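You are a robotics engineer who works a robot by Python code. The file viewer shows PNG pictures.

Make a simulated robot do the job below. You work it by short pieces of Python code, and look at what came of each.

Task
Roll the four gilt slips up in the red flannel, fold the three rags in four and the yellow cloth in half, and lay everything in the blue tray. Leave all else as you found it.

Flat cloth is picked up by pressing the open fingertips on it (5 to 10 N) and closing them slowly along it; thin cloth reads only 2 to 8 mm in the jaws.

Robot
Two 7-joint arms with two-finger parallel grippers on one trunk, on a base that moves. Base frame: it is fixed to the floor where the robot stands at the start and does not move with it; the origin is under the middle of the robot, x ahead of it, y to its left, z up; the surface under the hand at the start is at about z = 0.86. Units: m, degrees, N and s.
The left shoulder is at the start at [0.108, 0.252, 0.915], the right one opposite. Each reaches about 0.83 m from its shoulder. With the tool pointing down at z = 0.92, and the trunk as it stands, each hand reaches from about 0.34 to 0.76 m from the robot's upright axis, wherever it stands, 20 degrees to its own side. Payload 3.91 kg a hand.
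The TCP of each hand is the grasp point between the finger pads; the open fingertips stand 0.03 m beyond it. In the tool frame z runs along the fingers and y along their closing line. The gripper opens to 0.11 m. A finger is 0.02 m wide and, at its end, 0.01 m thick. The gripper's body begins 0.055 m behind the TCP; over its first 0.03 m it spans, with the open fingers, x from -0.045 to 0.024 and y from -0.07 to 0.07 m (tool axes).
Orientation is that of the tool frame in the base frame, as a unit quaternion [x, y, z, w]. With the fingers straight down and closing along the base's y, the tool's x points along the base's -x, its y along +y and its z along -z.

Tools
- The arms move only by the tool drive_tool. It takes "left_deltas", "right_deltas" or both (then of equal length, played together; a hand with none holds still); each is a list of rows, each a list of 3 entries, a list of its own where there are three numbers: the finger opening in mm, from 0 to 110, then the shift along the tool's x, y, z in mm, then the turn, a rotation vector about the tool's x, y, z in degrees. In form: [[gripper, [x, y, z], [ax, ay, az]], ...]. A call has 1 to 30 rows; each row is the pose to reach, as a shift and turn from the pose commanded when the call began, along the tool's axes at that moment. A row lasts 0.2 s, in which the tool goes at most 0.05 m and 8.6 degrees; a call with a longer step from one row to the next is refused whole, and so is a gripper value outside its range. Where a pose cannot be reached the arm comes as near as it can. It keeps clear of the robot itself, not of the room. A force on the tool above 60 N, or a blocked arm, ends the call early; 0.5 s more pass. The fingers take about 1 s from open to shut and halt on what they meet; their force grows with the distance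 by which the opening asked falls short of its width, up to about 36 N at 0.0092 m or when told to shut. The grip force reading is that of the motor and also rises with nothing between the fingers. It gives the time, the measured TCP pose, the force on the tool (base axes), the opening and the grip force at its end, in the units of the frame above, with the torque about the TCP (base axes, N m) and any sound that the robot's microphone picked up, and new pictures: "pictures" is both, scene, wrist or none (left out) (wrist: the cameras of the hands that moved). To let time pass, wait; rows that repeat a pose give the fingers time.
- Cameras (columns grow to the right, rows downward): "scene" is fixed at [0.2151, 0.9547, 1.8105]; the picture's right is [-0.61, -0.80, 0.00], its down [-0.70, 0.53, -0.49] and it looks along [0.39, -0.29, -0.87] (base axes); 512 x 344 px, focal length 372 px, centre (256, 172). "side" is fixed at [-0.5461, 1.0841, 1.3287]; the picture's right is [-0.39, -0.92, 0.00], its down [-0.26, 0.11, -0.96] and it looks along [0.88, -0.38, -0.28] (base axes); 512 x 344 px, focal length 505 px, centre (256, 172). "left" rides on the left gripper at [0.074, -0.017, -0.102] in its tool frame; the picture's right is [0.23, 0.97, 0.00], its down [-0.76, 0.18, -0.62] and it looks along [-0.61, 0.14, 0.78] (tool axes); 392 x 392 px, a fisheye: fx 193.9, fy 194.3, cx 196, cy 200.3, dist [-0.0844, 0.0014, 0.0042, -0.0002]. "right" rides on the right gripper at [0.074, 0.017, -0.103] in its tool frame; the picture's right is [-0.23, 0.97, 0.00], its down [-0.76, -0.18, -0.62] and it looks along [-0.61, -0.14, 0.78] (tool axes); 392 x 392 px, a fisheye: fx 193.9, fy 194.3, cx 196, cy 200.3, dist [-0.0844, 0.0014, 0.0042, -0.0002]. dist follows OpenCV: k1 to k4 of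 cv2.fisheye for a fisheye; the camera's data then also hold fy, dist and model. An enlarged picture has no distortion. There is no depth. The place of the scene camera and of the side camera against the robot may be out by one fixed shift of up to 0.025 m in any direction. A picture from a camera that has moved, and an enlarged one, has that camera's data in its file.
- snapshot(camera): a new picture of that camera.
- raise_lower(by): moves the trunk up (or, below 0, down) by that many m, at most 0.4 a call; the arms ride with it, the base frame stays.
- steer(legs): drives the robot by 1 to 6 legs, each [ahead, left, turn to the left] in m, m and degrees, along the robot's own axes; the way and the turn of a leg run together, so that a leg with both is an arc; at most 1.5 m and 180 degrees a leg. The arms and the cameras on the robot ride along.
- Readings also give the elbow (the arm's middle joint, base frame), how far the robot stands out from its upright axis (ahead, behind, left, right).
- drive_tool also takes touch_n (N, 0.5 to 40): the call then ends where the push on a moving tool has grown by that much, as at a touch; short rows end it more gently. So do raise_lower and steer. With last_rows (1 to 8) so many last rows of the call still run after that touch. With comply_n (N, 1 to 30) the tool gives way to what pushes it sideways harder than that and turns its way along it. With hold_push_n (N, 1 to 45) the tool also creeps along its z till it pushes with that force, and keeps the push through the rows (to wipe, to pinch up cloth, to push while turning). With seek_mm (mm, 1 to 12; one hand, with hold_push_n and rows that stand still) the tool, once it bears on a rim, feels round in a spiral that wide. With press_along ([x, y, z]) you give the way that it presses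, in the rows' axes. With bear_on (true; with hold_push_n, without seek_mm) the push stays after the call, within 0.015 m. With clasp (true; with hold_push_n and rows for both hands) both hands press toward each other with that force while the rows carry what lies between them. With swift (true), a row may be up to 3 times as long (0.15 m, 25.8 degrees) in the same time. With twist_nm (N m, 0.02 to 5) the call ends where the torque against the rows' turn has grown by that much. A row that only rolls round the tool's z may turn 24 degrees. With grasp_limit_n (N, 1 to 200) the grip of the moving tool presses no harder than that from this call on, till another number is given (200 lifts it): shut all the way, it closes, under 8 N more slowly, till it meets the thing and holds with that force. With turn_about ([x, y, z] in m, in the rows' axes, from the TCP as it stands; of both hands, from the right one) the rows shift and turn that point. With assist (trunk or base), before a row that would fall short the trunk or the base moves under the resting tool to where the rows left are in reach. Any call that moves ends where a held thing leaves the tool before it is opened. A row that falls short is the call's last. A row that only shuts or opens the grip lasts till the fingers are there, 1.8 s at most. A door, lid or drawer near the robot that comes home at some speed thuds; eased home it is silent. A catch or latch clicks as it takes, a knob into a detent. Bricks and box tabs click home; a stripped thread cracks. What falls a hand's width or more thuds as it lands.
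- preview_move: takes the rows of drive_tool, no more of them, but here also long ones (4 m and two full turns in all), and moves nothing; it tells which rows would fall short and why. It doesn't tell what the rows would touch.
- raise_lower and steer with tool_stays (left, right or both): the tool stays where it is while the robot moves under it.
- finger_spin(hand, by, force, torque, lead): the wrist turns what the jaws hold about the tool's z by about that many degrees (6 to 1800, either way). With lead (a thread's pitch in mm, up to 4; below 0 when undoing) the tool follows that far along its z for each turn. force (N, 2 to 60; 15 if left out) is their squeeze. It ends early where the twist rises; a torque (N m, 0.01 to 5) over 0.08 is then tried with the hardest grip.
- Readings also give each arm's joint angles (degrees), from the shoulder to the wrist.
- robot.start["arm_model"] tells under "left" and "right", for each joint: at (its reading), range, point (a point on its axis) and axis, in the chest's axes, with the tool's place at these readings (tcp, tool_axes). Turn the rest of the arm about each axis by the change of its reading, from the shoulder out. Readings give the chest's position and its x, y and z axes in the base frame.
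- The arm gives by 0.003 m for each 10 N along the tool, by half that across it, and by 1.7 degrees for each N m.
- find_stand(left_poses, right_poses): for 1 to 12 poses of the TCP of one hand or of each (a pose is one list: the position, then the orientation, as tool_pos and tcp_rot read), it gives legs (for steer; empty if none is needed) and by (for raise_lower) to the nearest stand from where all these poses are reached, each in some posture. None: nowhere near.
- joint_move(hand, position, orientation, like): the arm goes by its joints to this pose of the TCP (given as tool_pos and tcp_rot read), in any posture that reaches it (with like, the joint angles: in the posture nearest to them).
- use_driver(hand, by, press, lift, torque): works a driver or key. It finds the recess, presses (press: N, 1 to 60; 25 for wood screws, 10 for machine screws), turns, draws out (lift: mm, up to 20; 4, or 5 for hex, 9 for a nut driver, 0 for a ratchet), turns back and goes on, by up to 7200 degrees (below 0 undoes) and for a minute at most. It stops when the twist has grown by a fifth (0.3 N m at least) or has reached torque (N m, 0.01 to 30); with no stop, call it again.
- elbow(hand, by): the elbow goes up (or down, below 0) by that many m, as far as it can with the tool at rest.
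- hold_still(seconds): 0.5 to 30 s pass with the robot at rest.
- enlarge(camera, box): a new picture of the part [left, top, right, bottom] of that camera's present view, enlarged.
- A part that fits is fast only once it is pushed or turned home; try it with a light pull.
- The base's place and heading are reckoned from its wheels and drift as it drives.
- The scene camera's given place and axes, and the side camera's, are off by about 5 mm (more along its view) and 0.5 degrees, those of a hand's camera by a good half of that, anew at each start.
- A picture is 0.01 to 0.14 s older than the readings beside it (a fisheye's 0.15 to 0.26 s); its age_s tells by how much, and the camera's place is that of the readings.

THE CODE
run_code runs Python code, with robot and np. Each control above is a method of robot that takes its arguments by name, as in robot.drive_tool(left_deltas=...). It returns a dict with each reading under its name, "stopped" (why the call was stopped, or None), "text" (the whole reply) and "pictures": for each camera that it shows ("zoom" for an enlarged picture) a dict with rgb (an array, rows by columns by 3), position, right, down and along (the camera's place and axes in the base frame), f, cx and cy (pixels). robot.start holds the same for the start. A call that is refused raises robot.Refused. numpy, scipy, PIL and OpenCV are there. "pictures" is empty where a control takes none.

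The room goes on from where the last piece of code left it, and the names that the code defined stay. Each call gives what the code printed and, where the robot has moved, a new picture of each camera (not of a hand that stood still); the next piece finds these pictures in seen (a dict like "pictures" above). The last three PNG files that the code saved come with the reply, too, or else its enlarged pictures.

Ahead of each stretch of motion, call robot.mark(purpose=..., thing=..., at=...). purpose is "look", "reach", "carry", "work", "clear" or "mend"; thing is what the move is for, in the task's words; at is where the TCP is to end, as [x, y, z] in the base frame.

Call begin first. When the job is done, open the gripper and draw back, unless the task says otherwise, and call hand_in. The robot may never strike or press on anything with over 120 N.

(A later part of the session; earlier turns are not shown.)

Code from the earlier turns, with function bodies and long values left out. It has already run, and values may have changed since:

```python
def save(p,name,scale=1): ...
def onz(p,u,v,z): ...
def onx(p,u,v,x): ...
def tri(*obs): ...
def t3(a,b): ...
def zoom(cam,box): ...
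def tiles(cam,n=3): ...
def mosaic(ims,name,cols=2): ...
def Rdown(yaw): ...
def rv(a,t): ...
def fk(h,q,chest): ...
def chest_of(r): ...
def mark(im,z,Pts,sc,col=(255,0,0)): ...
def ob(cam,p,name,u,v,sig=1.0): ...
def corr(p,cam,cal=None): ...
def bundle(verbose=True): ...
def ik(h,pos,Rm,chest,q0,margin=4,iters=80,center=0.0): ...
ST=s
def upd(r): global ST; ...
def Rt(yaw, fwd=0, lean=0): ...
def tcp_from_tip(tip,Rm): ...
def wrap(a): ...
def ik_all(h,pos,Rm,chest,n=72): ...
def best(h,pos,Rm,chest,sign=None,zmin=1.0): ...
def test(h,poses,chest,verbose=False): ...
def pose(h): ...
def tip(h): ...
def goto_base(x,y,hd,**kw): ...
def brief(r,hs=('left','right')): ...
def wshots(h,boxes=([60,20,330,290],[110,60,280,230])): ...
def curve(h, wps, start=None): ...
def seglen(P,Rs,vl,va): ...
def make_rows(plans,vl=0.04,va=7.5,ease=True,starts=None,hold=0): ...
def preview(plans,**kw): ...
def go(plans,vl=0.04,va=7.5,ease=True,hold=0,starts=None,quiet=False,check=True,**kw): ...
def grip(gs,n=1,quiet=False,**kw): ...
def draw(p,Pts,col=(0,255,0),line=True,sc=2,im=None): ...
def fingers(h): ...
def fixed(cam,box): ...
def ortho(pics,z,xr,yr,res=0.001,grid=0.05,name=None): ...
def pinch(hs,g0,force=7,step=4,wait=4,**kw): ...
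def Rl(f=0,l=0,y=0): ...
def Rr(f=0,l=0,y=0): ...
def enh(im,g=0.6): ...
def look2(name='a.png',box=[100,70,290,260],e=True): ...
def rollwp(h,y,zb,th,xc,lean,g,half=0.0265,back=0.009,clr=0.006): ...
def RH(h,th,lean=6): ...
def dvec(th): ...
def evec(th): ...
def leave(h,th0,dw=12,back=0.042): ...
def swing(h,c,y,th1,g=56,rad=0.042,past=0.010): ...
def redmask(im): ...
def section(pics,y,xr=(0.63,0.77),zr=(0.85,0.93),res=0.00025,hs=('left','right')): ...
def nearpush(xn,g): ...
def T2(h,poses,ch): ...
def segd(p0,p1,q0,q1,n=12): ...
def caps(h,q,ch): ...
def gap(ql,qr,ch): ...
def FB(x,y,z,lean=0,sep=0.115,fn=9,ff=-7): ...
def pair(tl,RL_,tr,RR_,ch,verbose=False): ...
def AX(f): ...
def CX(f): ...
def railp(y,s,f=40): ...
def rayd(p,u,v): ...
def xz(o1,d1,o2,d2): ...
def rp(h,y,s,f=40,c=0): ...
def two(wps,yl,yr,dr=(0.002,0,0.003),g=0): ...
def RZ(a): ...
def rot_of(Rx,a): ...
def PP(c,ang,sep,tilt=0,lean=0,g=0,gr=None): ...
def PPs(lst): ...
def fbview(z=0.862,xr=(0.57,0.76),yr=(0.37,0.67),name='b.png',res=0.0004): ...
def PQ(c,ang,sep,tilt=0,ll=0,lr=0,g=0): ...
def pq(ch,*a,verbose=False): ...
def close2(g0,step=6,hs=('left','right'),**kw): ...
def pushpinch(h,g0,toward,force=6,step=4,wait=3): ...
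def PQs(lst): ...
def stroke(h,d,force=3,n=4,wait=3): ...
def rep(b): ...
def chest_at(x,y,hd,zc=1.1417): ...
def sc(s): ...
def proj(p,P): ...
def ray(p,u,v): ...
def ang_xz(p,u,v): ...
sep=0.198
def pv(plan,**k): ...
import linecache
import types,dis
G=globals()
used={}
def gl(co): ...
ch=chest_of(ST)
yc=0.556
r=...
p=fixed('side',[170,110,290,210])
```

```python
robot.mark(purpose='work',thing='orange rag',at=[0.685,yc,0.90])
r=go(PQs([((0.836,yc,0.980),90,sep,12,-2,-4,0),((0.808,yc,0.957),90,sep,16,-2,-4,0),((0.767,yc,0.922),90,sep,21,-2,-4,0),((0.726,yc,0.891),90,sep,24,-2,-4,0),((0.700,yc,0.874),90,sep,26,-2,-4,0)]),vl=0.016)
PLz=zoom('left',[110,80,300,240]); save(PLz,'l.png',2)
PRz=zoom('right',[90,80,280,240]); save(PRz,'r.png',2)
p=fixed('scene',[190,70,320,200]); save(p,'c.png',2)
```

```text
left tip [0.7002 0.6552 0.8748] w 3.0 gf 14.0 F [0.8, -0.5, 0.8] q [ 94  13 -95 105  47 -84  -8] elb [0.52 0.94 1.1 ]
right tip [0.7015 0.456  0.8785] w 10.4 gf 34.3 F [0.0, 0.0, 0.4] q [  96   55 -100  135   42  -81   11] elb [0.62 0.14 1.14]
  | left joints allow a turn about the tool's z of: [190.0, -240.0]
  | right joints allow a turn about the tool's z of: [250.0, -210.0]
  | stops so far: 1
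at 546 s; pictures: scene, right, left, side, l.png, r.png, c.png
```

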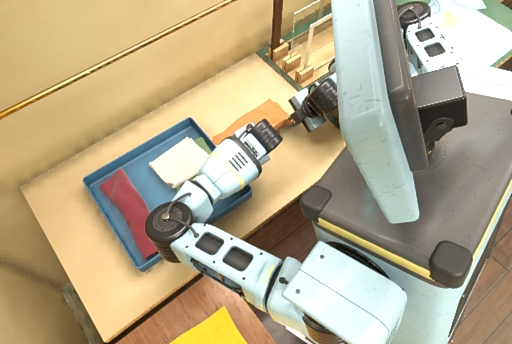

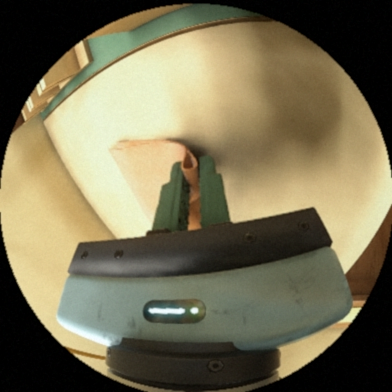

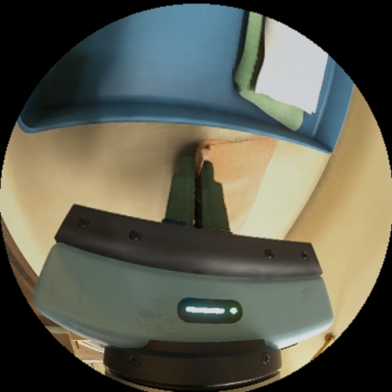

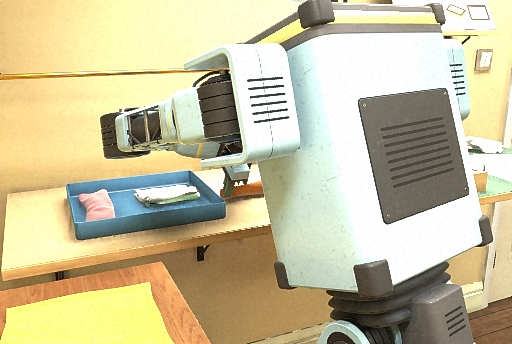

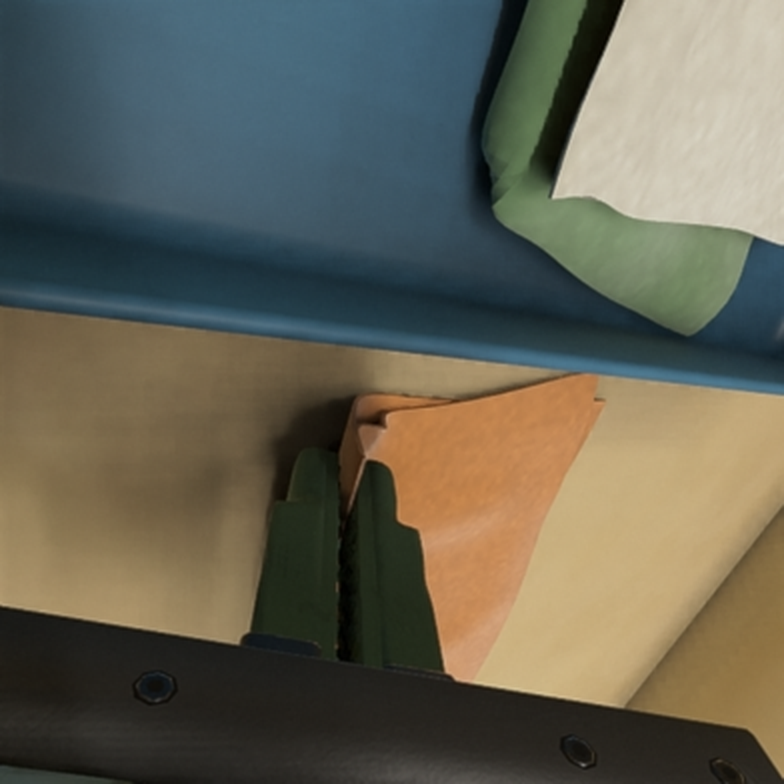

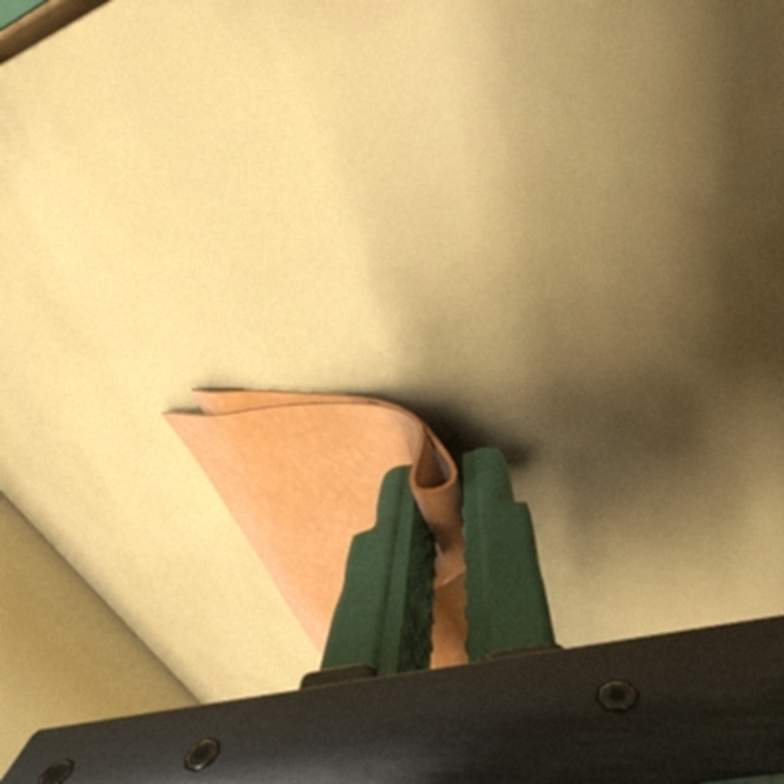

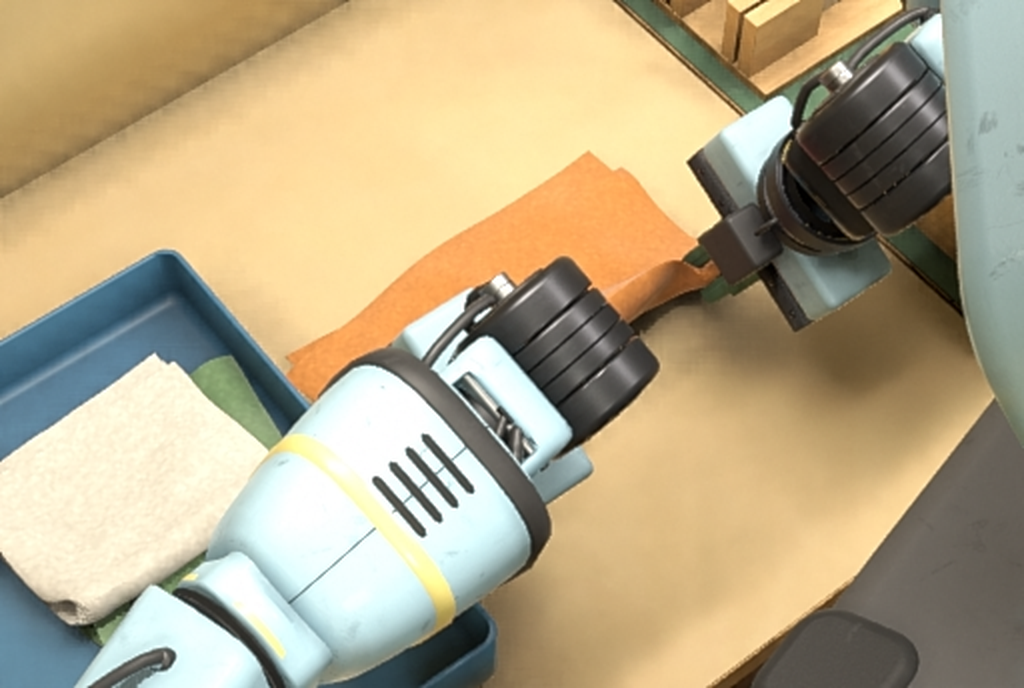

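```python
ks=sorted([k for k in linecache.cache if k.startswith('code')],key=lambda s:int(s[4:]))
print(ks[-5:],len(ks))
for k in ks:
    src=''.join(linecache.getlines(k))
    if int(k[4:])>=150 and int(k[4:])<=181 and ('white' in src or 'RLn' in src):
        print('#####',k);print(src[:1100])
```

```text
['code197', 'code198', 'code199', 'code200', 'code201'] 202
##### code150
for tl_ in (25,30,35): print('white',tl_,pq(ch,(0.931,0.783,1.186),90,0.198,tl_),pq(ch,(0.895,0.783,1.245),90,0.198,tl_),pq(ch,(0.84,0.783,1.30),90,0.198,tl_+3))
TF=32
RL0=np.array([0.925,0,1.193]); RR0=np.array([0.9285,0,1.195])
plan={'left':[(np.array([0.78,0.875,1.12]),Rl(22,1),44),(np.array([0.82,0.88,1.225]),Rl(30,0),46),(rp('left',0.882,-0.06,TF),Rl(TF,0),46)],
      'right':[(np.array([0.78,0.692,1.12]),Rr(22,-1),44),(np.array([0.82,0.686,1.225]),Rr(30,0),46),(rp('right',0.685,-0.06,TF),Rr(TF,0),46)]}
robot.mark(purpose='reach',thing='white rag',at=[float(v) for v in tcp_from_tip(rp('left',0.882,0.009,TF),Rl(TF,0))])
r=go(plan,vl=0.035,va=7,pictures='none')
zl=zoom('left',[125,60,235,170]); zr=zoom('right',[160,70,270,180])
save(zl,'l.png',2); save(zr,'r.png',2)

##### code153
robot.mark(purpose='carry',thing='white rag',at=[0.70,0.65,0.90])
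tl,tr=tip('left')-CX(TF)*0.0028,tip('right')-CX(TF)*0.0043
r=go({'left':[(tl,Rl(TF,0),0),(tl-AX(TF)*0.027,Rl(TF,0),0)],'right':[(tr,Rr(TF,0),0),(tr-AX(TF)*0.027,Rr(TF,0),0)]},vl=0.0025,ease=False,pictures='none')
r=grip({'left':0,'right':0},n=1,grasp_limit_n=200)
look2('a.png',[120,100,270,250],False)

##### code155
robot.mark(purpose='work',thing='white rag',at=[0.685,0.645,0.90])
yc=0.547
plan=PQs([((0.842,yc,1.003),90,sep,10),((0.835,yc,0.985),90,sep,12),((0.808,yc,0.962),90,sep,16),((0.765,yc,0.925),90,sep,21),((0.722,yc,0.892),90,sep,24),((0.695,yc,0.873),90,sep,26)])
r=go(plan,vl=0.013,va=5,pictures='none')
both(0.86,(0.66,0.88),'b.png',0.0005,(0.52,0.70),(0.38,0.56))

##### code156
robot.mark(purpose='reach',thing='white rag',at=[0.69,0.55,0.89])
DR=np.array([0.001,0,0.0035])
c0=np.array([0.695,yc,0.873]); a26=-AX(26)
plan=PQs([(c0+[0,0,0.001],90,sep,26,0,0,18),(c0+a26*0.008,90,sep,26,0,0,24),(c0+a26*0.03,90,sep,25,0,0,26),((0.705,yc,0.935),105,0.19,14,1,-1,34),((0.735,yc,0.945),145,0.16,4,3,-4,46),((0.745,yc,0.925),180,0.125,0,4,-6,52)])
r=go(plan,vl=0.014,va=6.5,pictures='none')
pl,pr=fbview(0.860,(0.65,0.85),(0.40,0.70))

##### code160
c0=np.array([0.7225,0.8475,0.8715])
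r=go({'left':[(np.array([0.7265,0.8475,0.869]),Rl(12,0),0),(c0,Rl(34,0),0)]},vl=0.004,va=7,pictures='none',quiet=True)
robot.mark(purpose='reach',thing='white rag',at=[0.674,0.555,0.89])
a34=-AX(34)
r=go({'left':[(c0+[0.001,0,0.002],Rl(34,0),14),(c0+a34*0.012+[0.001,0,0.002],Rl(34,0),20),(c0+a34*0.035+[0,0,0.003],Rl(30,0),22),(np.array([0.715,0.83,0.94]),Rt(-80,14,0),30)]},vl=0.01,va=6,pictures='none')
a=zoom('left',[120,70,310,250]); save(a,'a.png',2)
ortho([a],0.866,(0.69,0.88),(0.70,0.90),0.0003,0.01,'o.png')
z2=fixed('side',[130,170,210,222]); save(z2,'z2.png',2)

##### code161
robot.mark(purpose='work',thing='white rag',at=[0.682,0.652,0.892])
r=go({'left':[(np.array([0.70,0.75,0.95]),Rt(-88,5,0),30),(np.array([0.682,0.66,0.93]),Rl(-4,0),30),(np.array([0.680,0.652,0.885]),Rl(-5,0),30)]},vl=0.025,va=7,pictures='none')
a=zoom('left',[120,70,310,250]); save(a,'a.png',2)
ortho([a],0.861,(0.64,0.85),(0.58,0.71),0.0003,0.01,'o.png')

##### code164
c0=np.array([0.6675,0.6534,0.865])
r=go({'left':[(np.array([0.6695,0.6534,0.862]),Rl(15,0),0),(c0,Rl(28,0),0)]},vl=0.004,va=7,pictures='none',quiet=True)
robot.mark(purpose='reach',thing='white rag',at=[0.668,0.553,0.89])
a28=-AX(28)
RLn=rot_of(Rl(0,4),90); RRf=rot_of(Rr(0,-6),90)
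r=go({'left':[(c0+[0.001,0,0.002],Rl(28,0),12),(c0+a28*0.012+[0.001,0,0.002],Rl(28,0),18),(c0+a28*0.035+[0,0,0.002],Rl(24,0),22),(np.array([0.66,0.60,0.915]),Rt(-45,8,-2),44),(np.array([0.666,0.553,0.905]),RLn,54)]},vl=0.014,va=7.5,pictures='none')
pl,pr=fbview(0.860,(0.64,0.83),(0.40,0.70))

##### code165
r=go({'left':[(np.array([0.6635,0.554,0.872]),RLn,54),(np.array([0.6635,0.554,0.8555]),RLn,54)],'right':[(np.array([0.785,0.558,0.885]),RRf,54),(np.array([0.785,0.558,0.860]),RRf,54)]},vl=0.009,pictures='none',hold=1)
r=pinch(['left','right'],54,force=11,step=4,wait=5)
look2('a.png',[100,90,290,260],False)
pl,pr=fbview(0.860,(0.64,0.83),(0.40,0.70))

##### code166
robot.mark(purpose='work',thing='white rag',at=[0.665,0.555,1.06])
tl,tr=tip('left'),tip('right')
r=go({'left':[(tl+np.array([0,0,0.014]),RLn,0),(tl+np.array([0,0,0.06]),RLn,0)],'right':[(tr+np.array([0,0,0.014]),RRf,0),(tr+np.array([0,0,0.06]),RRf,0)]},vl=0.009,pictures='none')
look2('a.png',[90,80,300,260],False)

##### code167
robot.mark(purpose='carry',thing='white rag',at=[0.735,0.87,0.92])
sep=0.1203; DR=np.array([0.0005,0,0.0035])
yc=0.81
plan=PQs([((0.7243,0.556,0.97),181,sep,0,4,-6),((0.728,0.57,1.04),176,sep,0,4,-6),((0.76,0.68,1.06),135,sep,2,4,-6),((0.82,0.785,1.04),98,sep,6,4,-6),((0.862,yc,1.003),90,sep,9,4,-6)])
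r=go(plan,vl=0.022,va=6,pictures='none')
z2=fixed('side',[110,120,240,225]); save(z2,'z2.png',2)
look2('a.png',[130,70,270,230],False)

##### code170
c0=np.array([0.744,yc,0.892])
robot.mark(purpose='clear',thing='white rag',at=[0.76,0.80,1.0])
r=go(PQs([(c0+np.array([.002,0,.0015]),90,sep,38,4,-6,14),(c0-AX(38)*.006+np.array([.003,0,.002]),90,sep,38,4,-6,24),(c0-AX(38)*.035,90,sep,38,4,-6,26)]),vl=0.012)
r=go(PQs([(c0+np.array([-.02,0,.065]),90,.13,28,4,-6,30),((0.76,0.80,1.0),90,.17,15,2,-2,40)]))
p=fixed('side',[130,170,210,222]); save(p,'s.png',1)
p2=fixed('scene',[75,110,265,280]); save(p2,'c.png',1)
at 546 s; pictures: none, as the robot has not moved
```

```python
robot.mark(purpose='reach',thing='orange rag',at=[0.75,yc,0.955])
DR=np.array([0.001,0,0.0035])
c0=np.array([0.700,yc,0.8745]); a26=-AX(26)
plan=PQs([(c0+[0,0,0.001],90,sep,26,-2,-4,20),(c0+a26*0.008,90,sep,26,-2,-4,26),(c0+a26*0.03,90,sep,25,-1,-3,28),((0.708,yc,0.935),105,0.19,14,1,-2,34),((0.738,yc,0.945),145,0.16,4,3,-4,46),((0.748,yc,0.925),180,0.125,0,4,-6,54)])
r=go(plan,vl=0.014,va=6.5,pictures='none')
pl,pr=fbview(0.860,(0.65,0.85),(0.40,0.70))
```

```text
left tip [0.6849 0.5557 0.9249] w 52.5 gf 0.0 F [0.3, -0.3, 0.4] q [ 92  -6 -79  83  66 -99  70] elb [0.54 0.83 1.1 ]
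right tip [0.8116 0.556  0.9283] w 55.1 gf 0.1 F [-0.3, -0.2, -0.4] q [ 107   27  -93   78   93  -88 -114] elb [0.68 0.29 1.18]
  | left joints allow a turn about the tool's z of: [240.0, -110.0]
  | right joints allow a turn about the tool's z of: [290.0, -50.0]
  | stops so far: 1
at 550 s; pictures: scene, right, left, side, b.png
```

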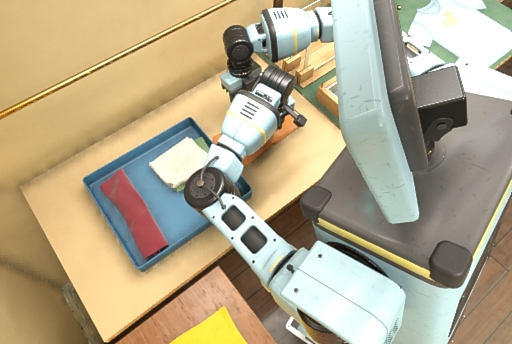

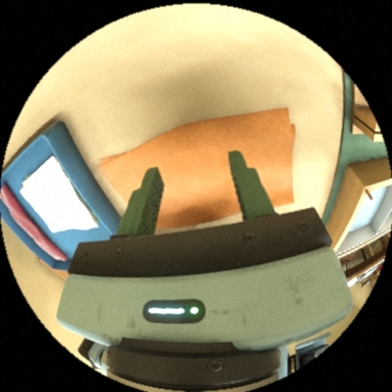

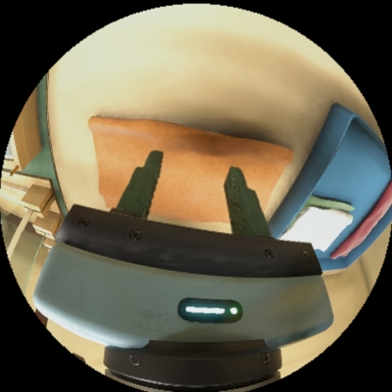

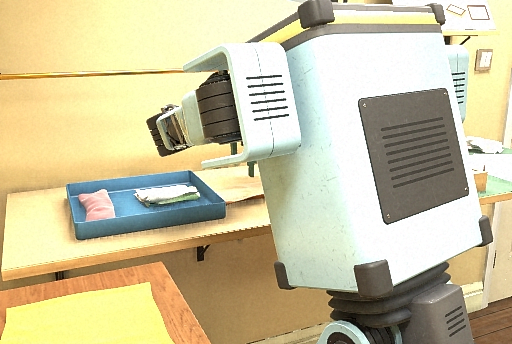

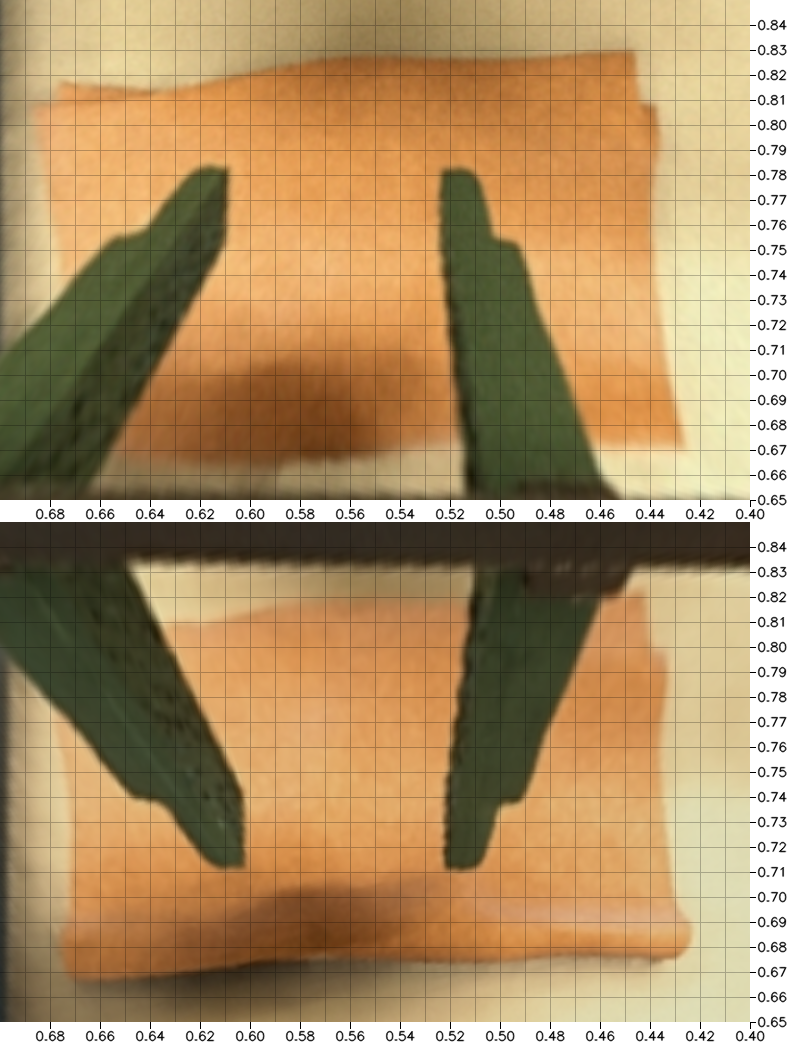

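```python
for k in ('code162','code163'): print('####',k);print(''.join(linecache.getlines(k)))
a=zoom('left',[70,100,170,200]); save(a,'a.png',2)
b=zoom('right',[235,85,325,175]); save(b,'b.png',2)
c=zoom('left',[230,110,320,200]); save(c,'c.png',2)
```

```text
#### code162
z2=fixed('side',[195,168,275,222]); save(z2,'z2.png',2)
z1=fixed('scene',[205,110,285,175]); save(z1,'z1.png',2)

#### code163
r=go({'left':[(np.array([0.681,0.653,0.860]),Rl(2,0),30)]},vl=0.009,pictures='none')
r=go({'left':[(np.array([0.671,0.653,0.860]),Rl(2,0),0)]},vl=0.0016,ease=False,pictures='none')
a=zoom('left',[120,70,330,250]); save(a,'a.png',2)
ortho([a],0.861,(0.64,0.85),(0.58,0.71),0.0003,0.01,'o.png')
at 550 s; pictures: a.png, b.png, c.png
```

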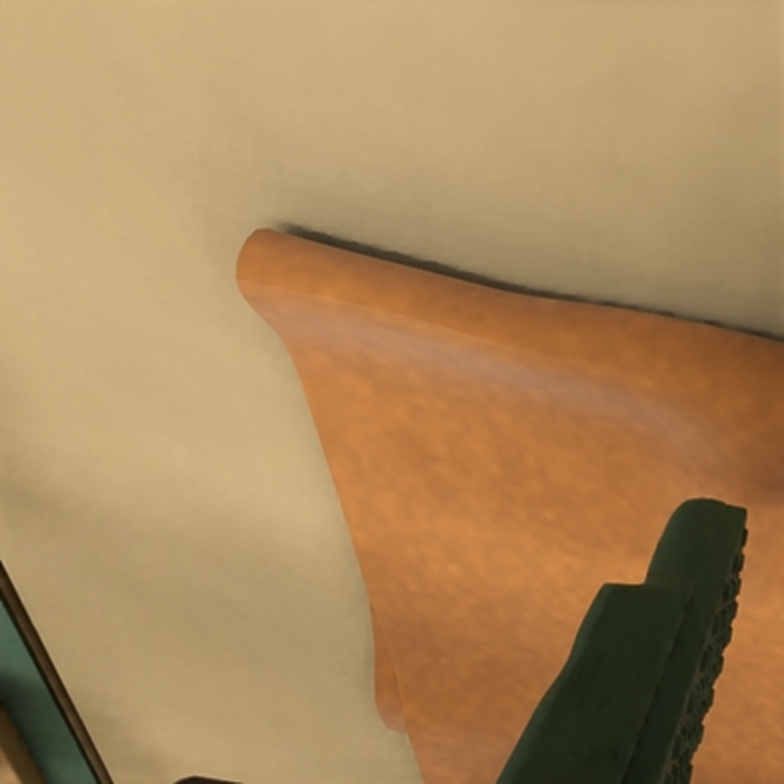

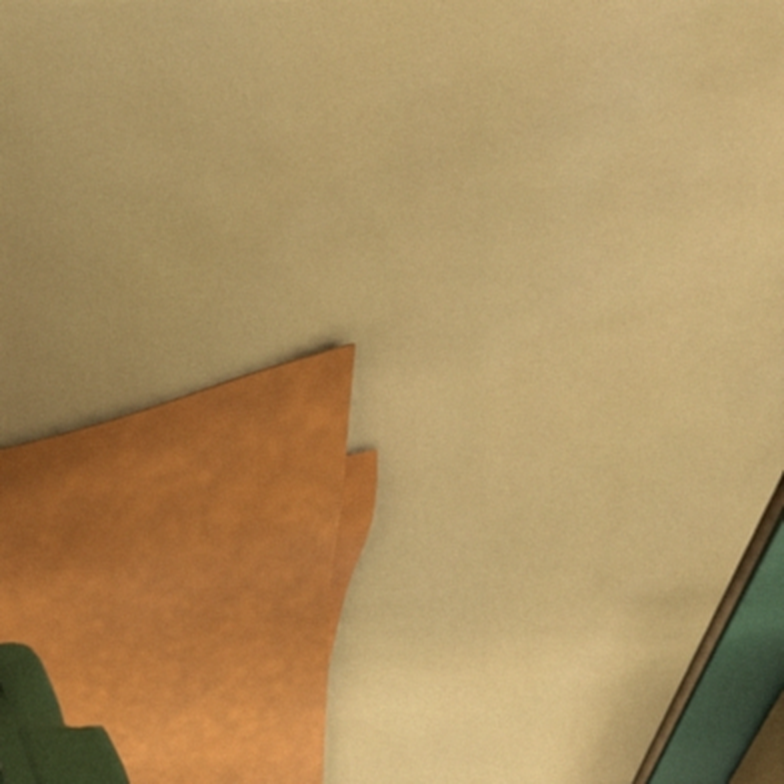

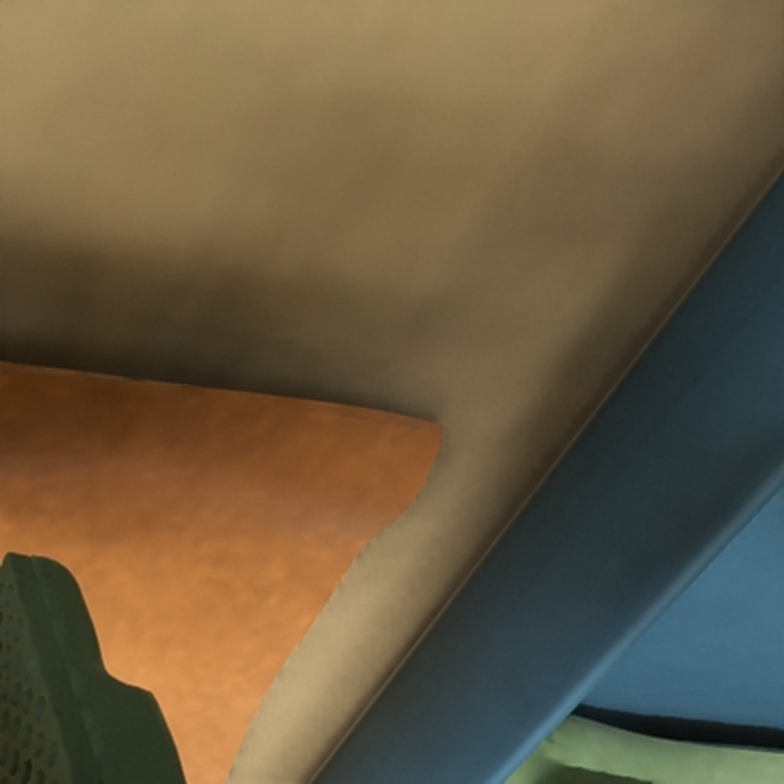

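```python
ch=chest_of(ST)
RLn=rot_of(Rl(0,4),90); RRf=rot_of(Rr(0,-6),90)
print(pair((0.683,0.615,0.935),RLn,(0.687,0.455,0.864),Rr(0,0),ch,True))
print(pair((0.683,0.615,0.935),RLn,(0.672,0.455,0.869),Rr(28,0),ch,True))
print(pair((0.684,0.59,0.93),RLn,(0.755,0.495,0.925),rot_of(Rr(0,-3),45),ch,True))
robot.mark(purpose='mend',thing='orange rag',at=[0.687,0.455,0.894])
r=go({'left':[((0.684,0.60,0.932),RLn,54),((0.683,0.615,0.935),RLn,54),((0.683,0.615,0.935),RLn,54)],
      'right':[((0.765,0.495,0.928),rot_of(Rr(0,-3),48),44),((0.70,0.46,0.915),rot_of(Rr(-2,-1),8),32),((0.687,0.455,0.890),Rr(-3,0),30)]},vl=0.02,va=7.5,pictures='none')
a=zoom('right',[90,70,290,250]); save(a,'a.png',2)
ortho([a],0.865,(0.64,0.85),(0.40,0.53),0.0003,0.01,'o.png')
```

```text
L27 R24 g56 [105.   4. -91.  91.  81. -87.  72.] [0.54 0.9  1.17] [ 84.  51. -79. 120.  71. -89.  -7.] [0.62 0.15 1.1 ]
L27 R5 g88 [105.   4. -91.  91.  81. -87.  72.] [0.54 0.9  1.17] [  58.   48.  -65.  139.   27. -103.   -2.] [0.57 0.15 1.01]
L23 R39 g30 [103.   0. -90.  88.  79. -89.  73.] [0.55 0.87 1.15] [ 116.   42. -106.  104.   94.  -75.  -60.] [0.66 0.2  1.21]
left tip [0.6833 0.6154 0.9348] w 52.5 gf 0.1 F [0.1, -0.3, 0.7] q [  92    3  -77   91   68 -101   68] elb [0.53 0.89 1.1 ]
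right tip [0.6864 0.4555 0.8897] w 29.2 gf 0.0 F [-0.2, -0.4, -0.3] q [103  51 -98 119  83 -81  -7] elb [0.64 0.16 1.16]
  | left joints allow a turn about the tool's z of: [240.0, -110.0]
  | right joints allow a turn about the tool's z of: [180.0, -160.0]
  | stops so far: 1
at 554 s; pictures: scene, right, left, side, a.png, o.png
```

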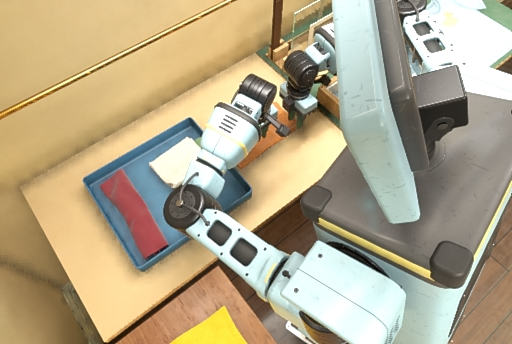

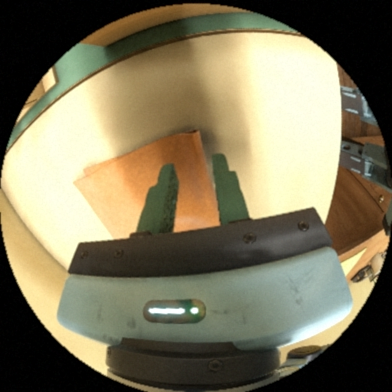

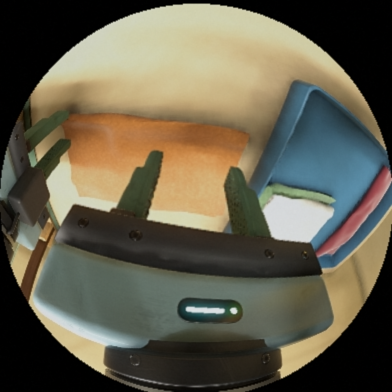

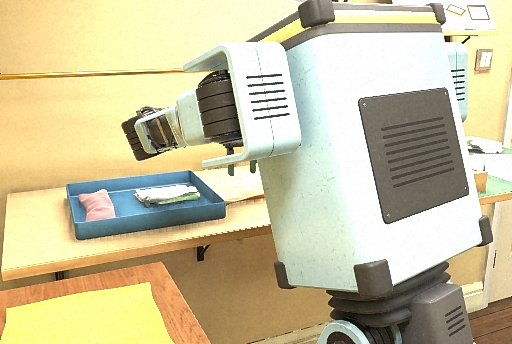

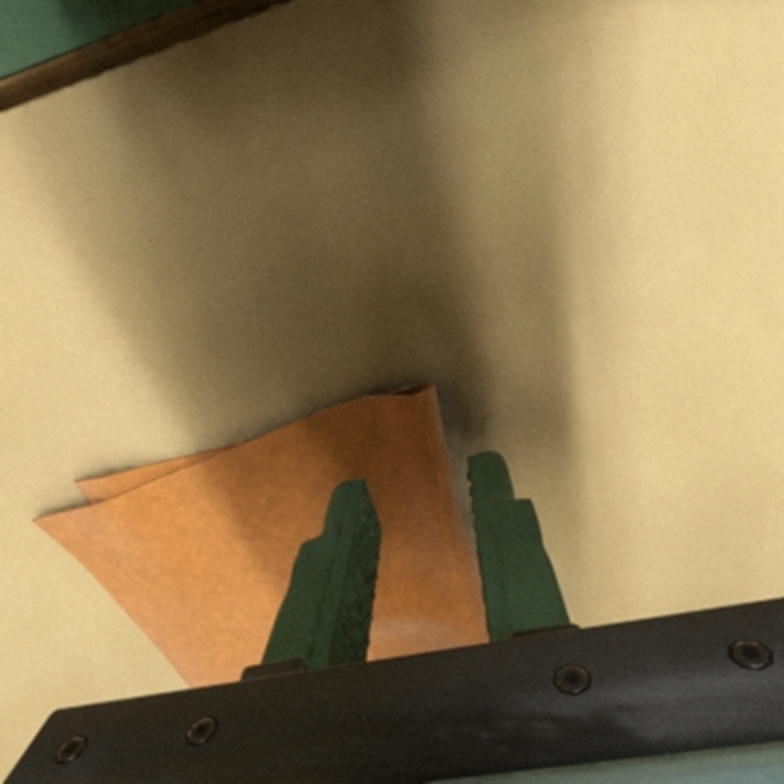

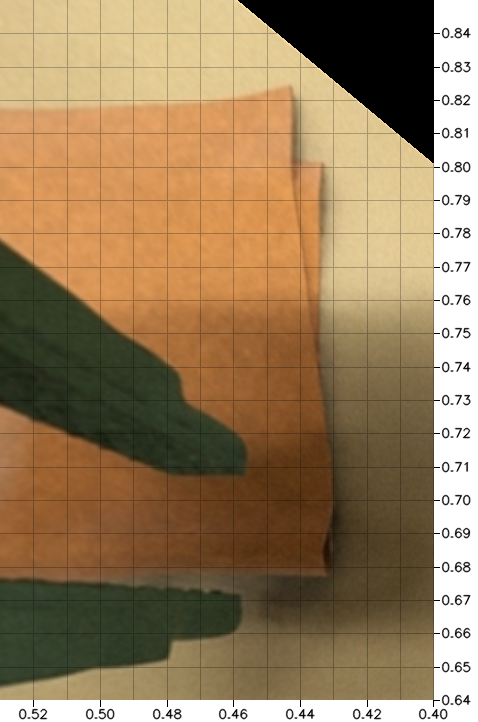

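```python
r=go({'right':[(np.array([0.690,0.453,0.864]),Rr(2,0),30)]},vl=0.009,pictures='none')
r=go({'right':[(np.array([0.680,0.453,0.864]),Rr(2,0),0)]},vl=0.0016,ease=False,pictures='none')
a=zoom('right',[90,70,290,250]); save(a,'a.png',2)
ortho([a],0.865,(0.64,0.85),(0.40,0.53),0.0003,0.01,'o.png')
```

```text
right tip [0.69   0.4527 0.8641] w 29.2 gf 0.0 F [-0.3, 0.0, -0.3] q [ 100   51 -100  120   74  -78   -4] elb [0.64 0.16 1.15]
  | right joints allow a turn about the tool's z of: [180.0, -170.0]
  | stops so far: 1
right tip [0.6807 0.4526 0.8642] w 2.6 gf 6.7 F [-0.3, 0.0, -0.4] q [ 102   51 -101  122   74  -78   -1] elb [0.64 0.16 1.16]
  | right joints allow a turn about the tool's z of: [180.0, -170.0]
  | stops so far: 1
at 557 s; pictures: scene, right, side, a.png, o.png
```

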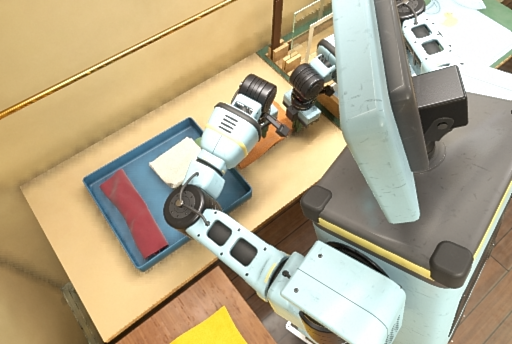

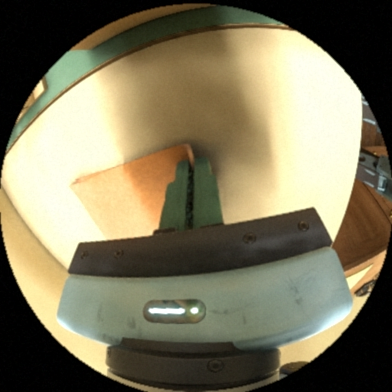

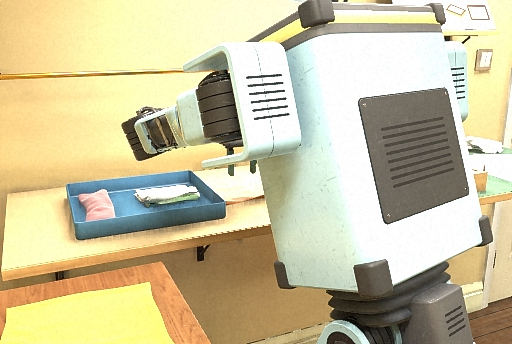

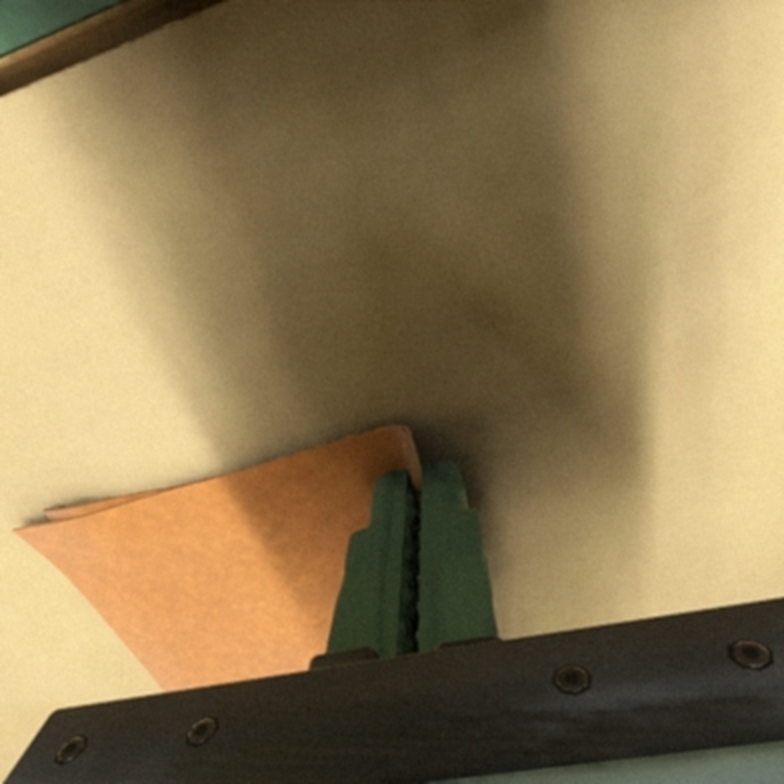

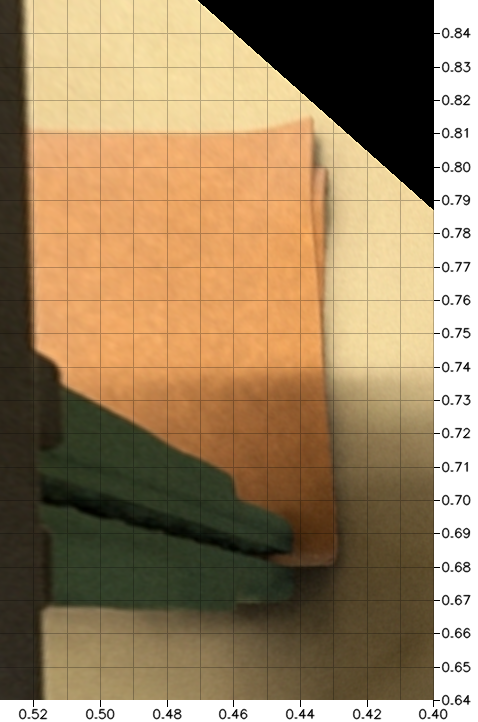

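```python
c0=np.array([0.6765,0.453,0.869])
r=go({'right':[(np.array([0.6785,0.453,0.866]),Rr(15,0),0),(c0,Rr(26,0),0)]},vl=0.004,va=7,pictures='none',quiet=True)
robot.mark(purpose='reach',thing='orange rag',at=[0.73,0.556,0.935])
a26=-AX(26)
r=go({'right':[(c0+[0.001,0,0.002],Rr(26,0),12),(c0+a26*0.012+[0.001,0,0.002],Rr(26,0),18),(c0+a26*0.035+[0,0,0.002],Rr(22,0),22),(np.array([0.70,0.462,0.92]),rot_of(Rr(8,-1),12),32),(np.array([0.765,0.495,0.922]),rot_of(Rr(0,-3),50),46),(np.array([0.792,0.556,0.908]),RRf,54)]},vl=0.016,va=7.5,pictures='none')
r=go({'left':[(np.array([0.678,0.556,0.903]),RLn,54)]},vl=0.02,pictures='none')
pl,pr=fbview(0.860,(0.65,0.85),(0.40,0.70))
```

```text
right tip [0.792  0.5559 0.9082] w 53.6 gf 0.0 F [-0.1, -0.4, -0.5] q [ 107   28  -97   83   93  -84 -111] elb [0.68 0.28 1.17]
  | right joints allow a turn about the tool's z of: [280.0, -60.0]
  | stops so far: 1
left tip [0.6774 0.5557 0.903 ] w 52.5 gf 0.1 F [0.2, 0.1, 0.6] q [ 90  -6 -80  84  64 -97  71] elb [0.54 0.84 1.09]
  | left joints allow a turn about the tool's z of: [240.0, -110.0]
  | stops so far: 1
at 564 s; pictures: scene, right, left, side, b.png
```

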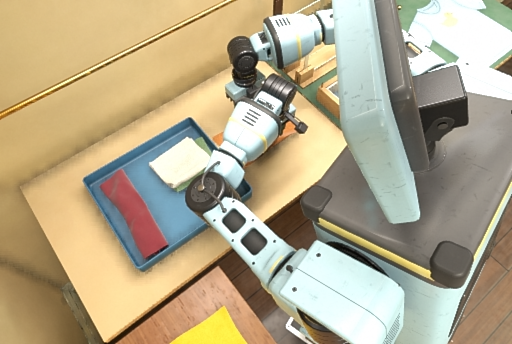

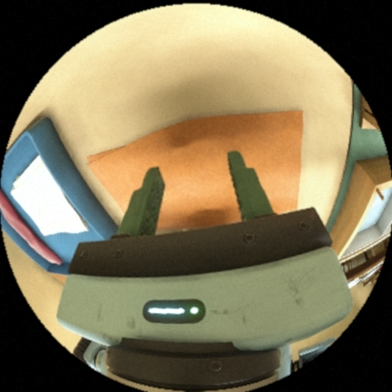

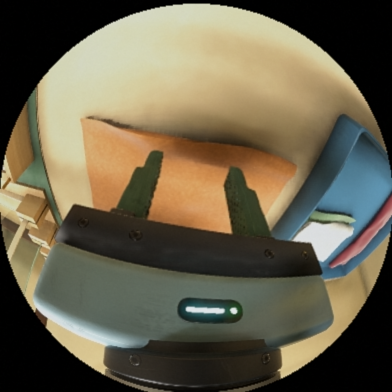

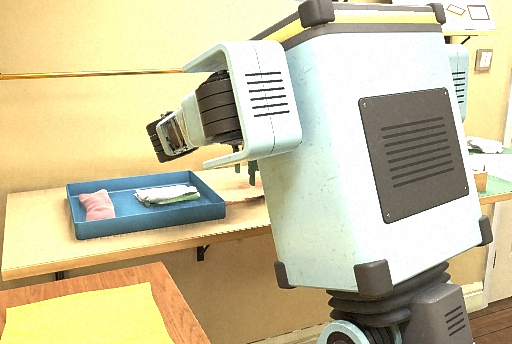

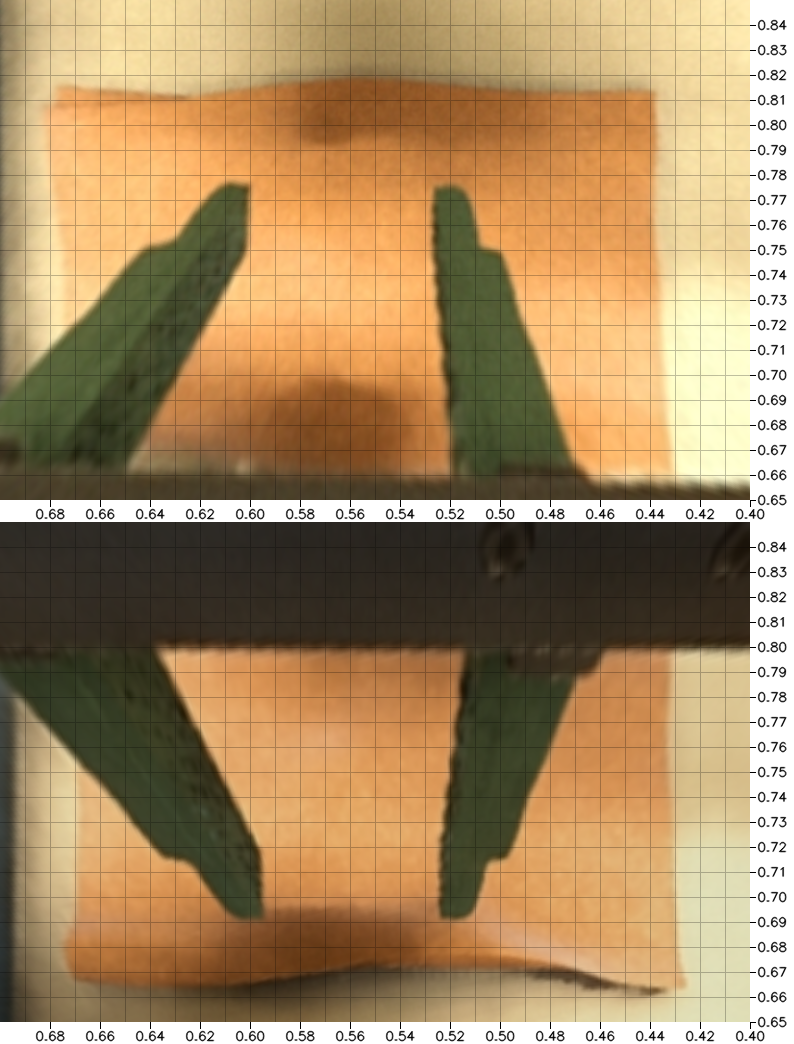

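```python
robot.mark(purpose='reach',thing='orange rag',at=[0.672,0.553,0.886])
r=go({'left':[(np.array([0.6725,0.553,0.874]),RLn,54),(np.array([0.6725,0.553,0.8555]),RLn,54)],'right':[(np.array([0.791,0.561,0.880]),RRf,54),(np.array([0.791,0.561,0.860]),RRf,54)]},vl=0.009,pictures='none',hold=1)
r=pinch(['left','right'],54,force=11,step=4,wait=5)
look2('a.png',[100,90,290,260],False)
pl,pr=fbview(0.860,(0.65,0.85),(0.40,0.70))
```

```text
left tip [0.6723 0.5528 0.8584] w 52.5 gf 0.0 F [2.3, 0.0, 8.2] q [ 86  -6 -85  82  62 -92  70] elb [0.53 0.83 1.07]
right tip [0.7905 0.5605 0.8632] w 53.6 gf 0.0 F [-0.2, -1.0, 8.8] q [ 102   26  -98   80   90  -80 -112] elb [0.68 0.29 1.15]
  | left joints allow a turn about the tool's z of: [240.0, -120.0]
  | right joints allow a turn about the tool's z of: [280.0, -60.0]
  | stops so far: 1
left tip [0.6733 0.5527 0.8585] w 3.3 gf 36.0 F [1.5, 0.4, 11.9] q [ 86  -6 -84  82  61 -93  70] elb [0.53 0.83 1.07]
right tip [0.791  0.5604 0.863 ] w 2.2 gf 35.7 F [-0.7, -1.8, 9.7] q [ 102   27  -97   80   90  -80 -112] elb [0.68 0.29 1.15]
  | left joints allow a turn about the tool's z of: [240.0, -120.0]
  | right joints allow a turn about the tool's z of: [280.0, -60.0]
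  | stops so far: 1
at 574 s; pictures: scene, right, left, side, a.png, b.png
```

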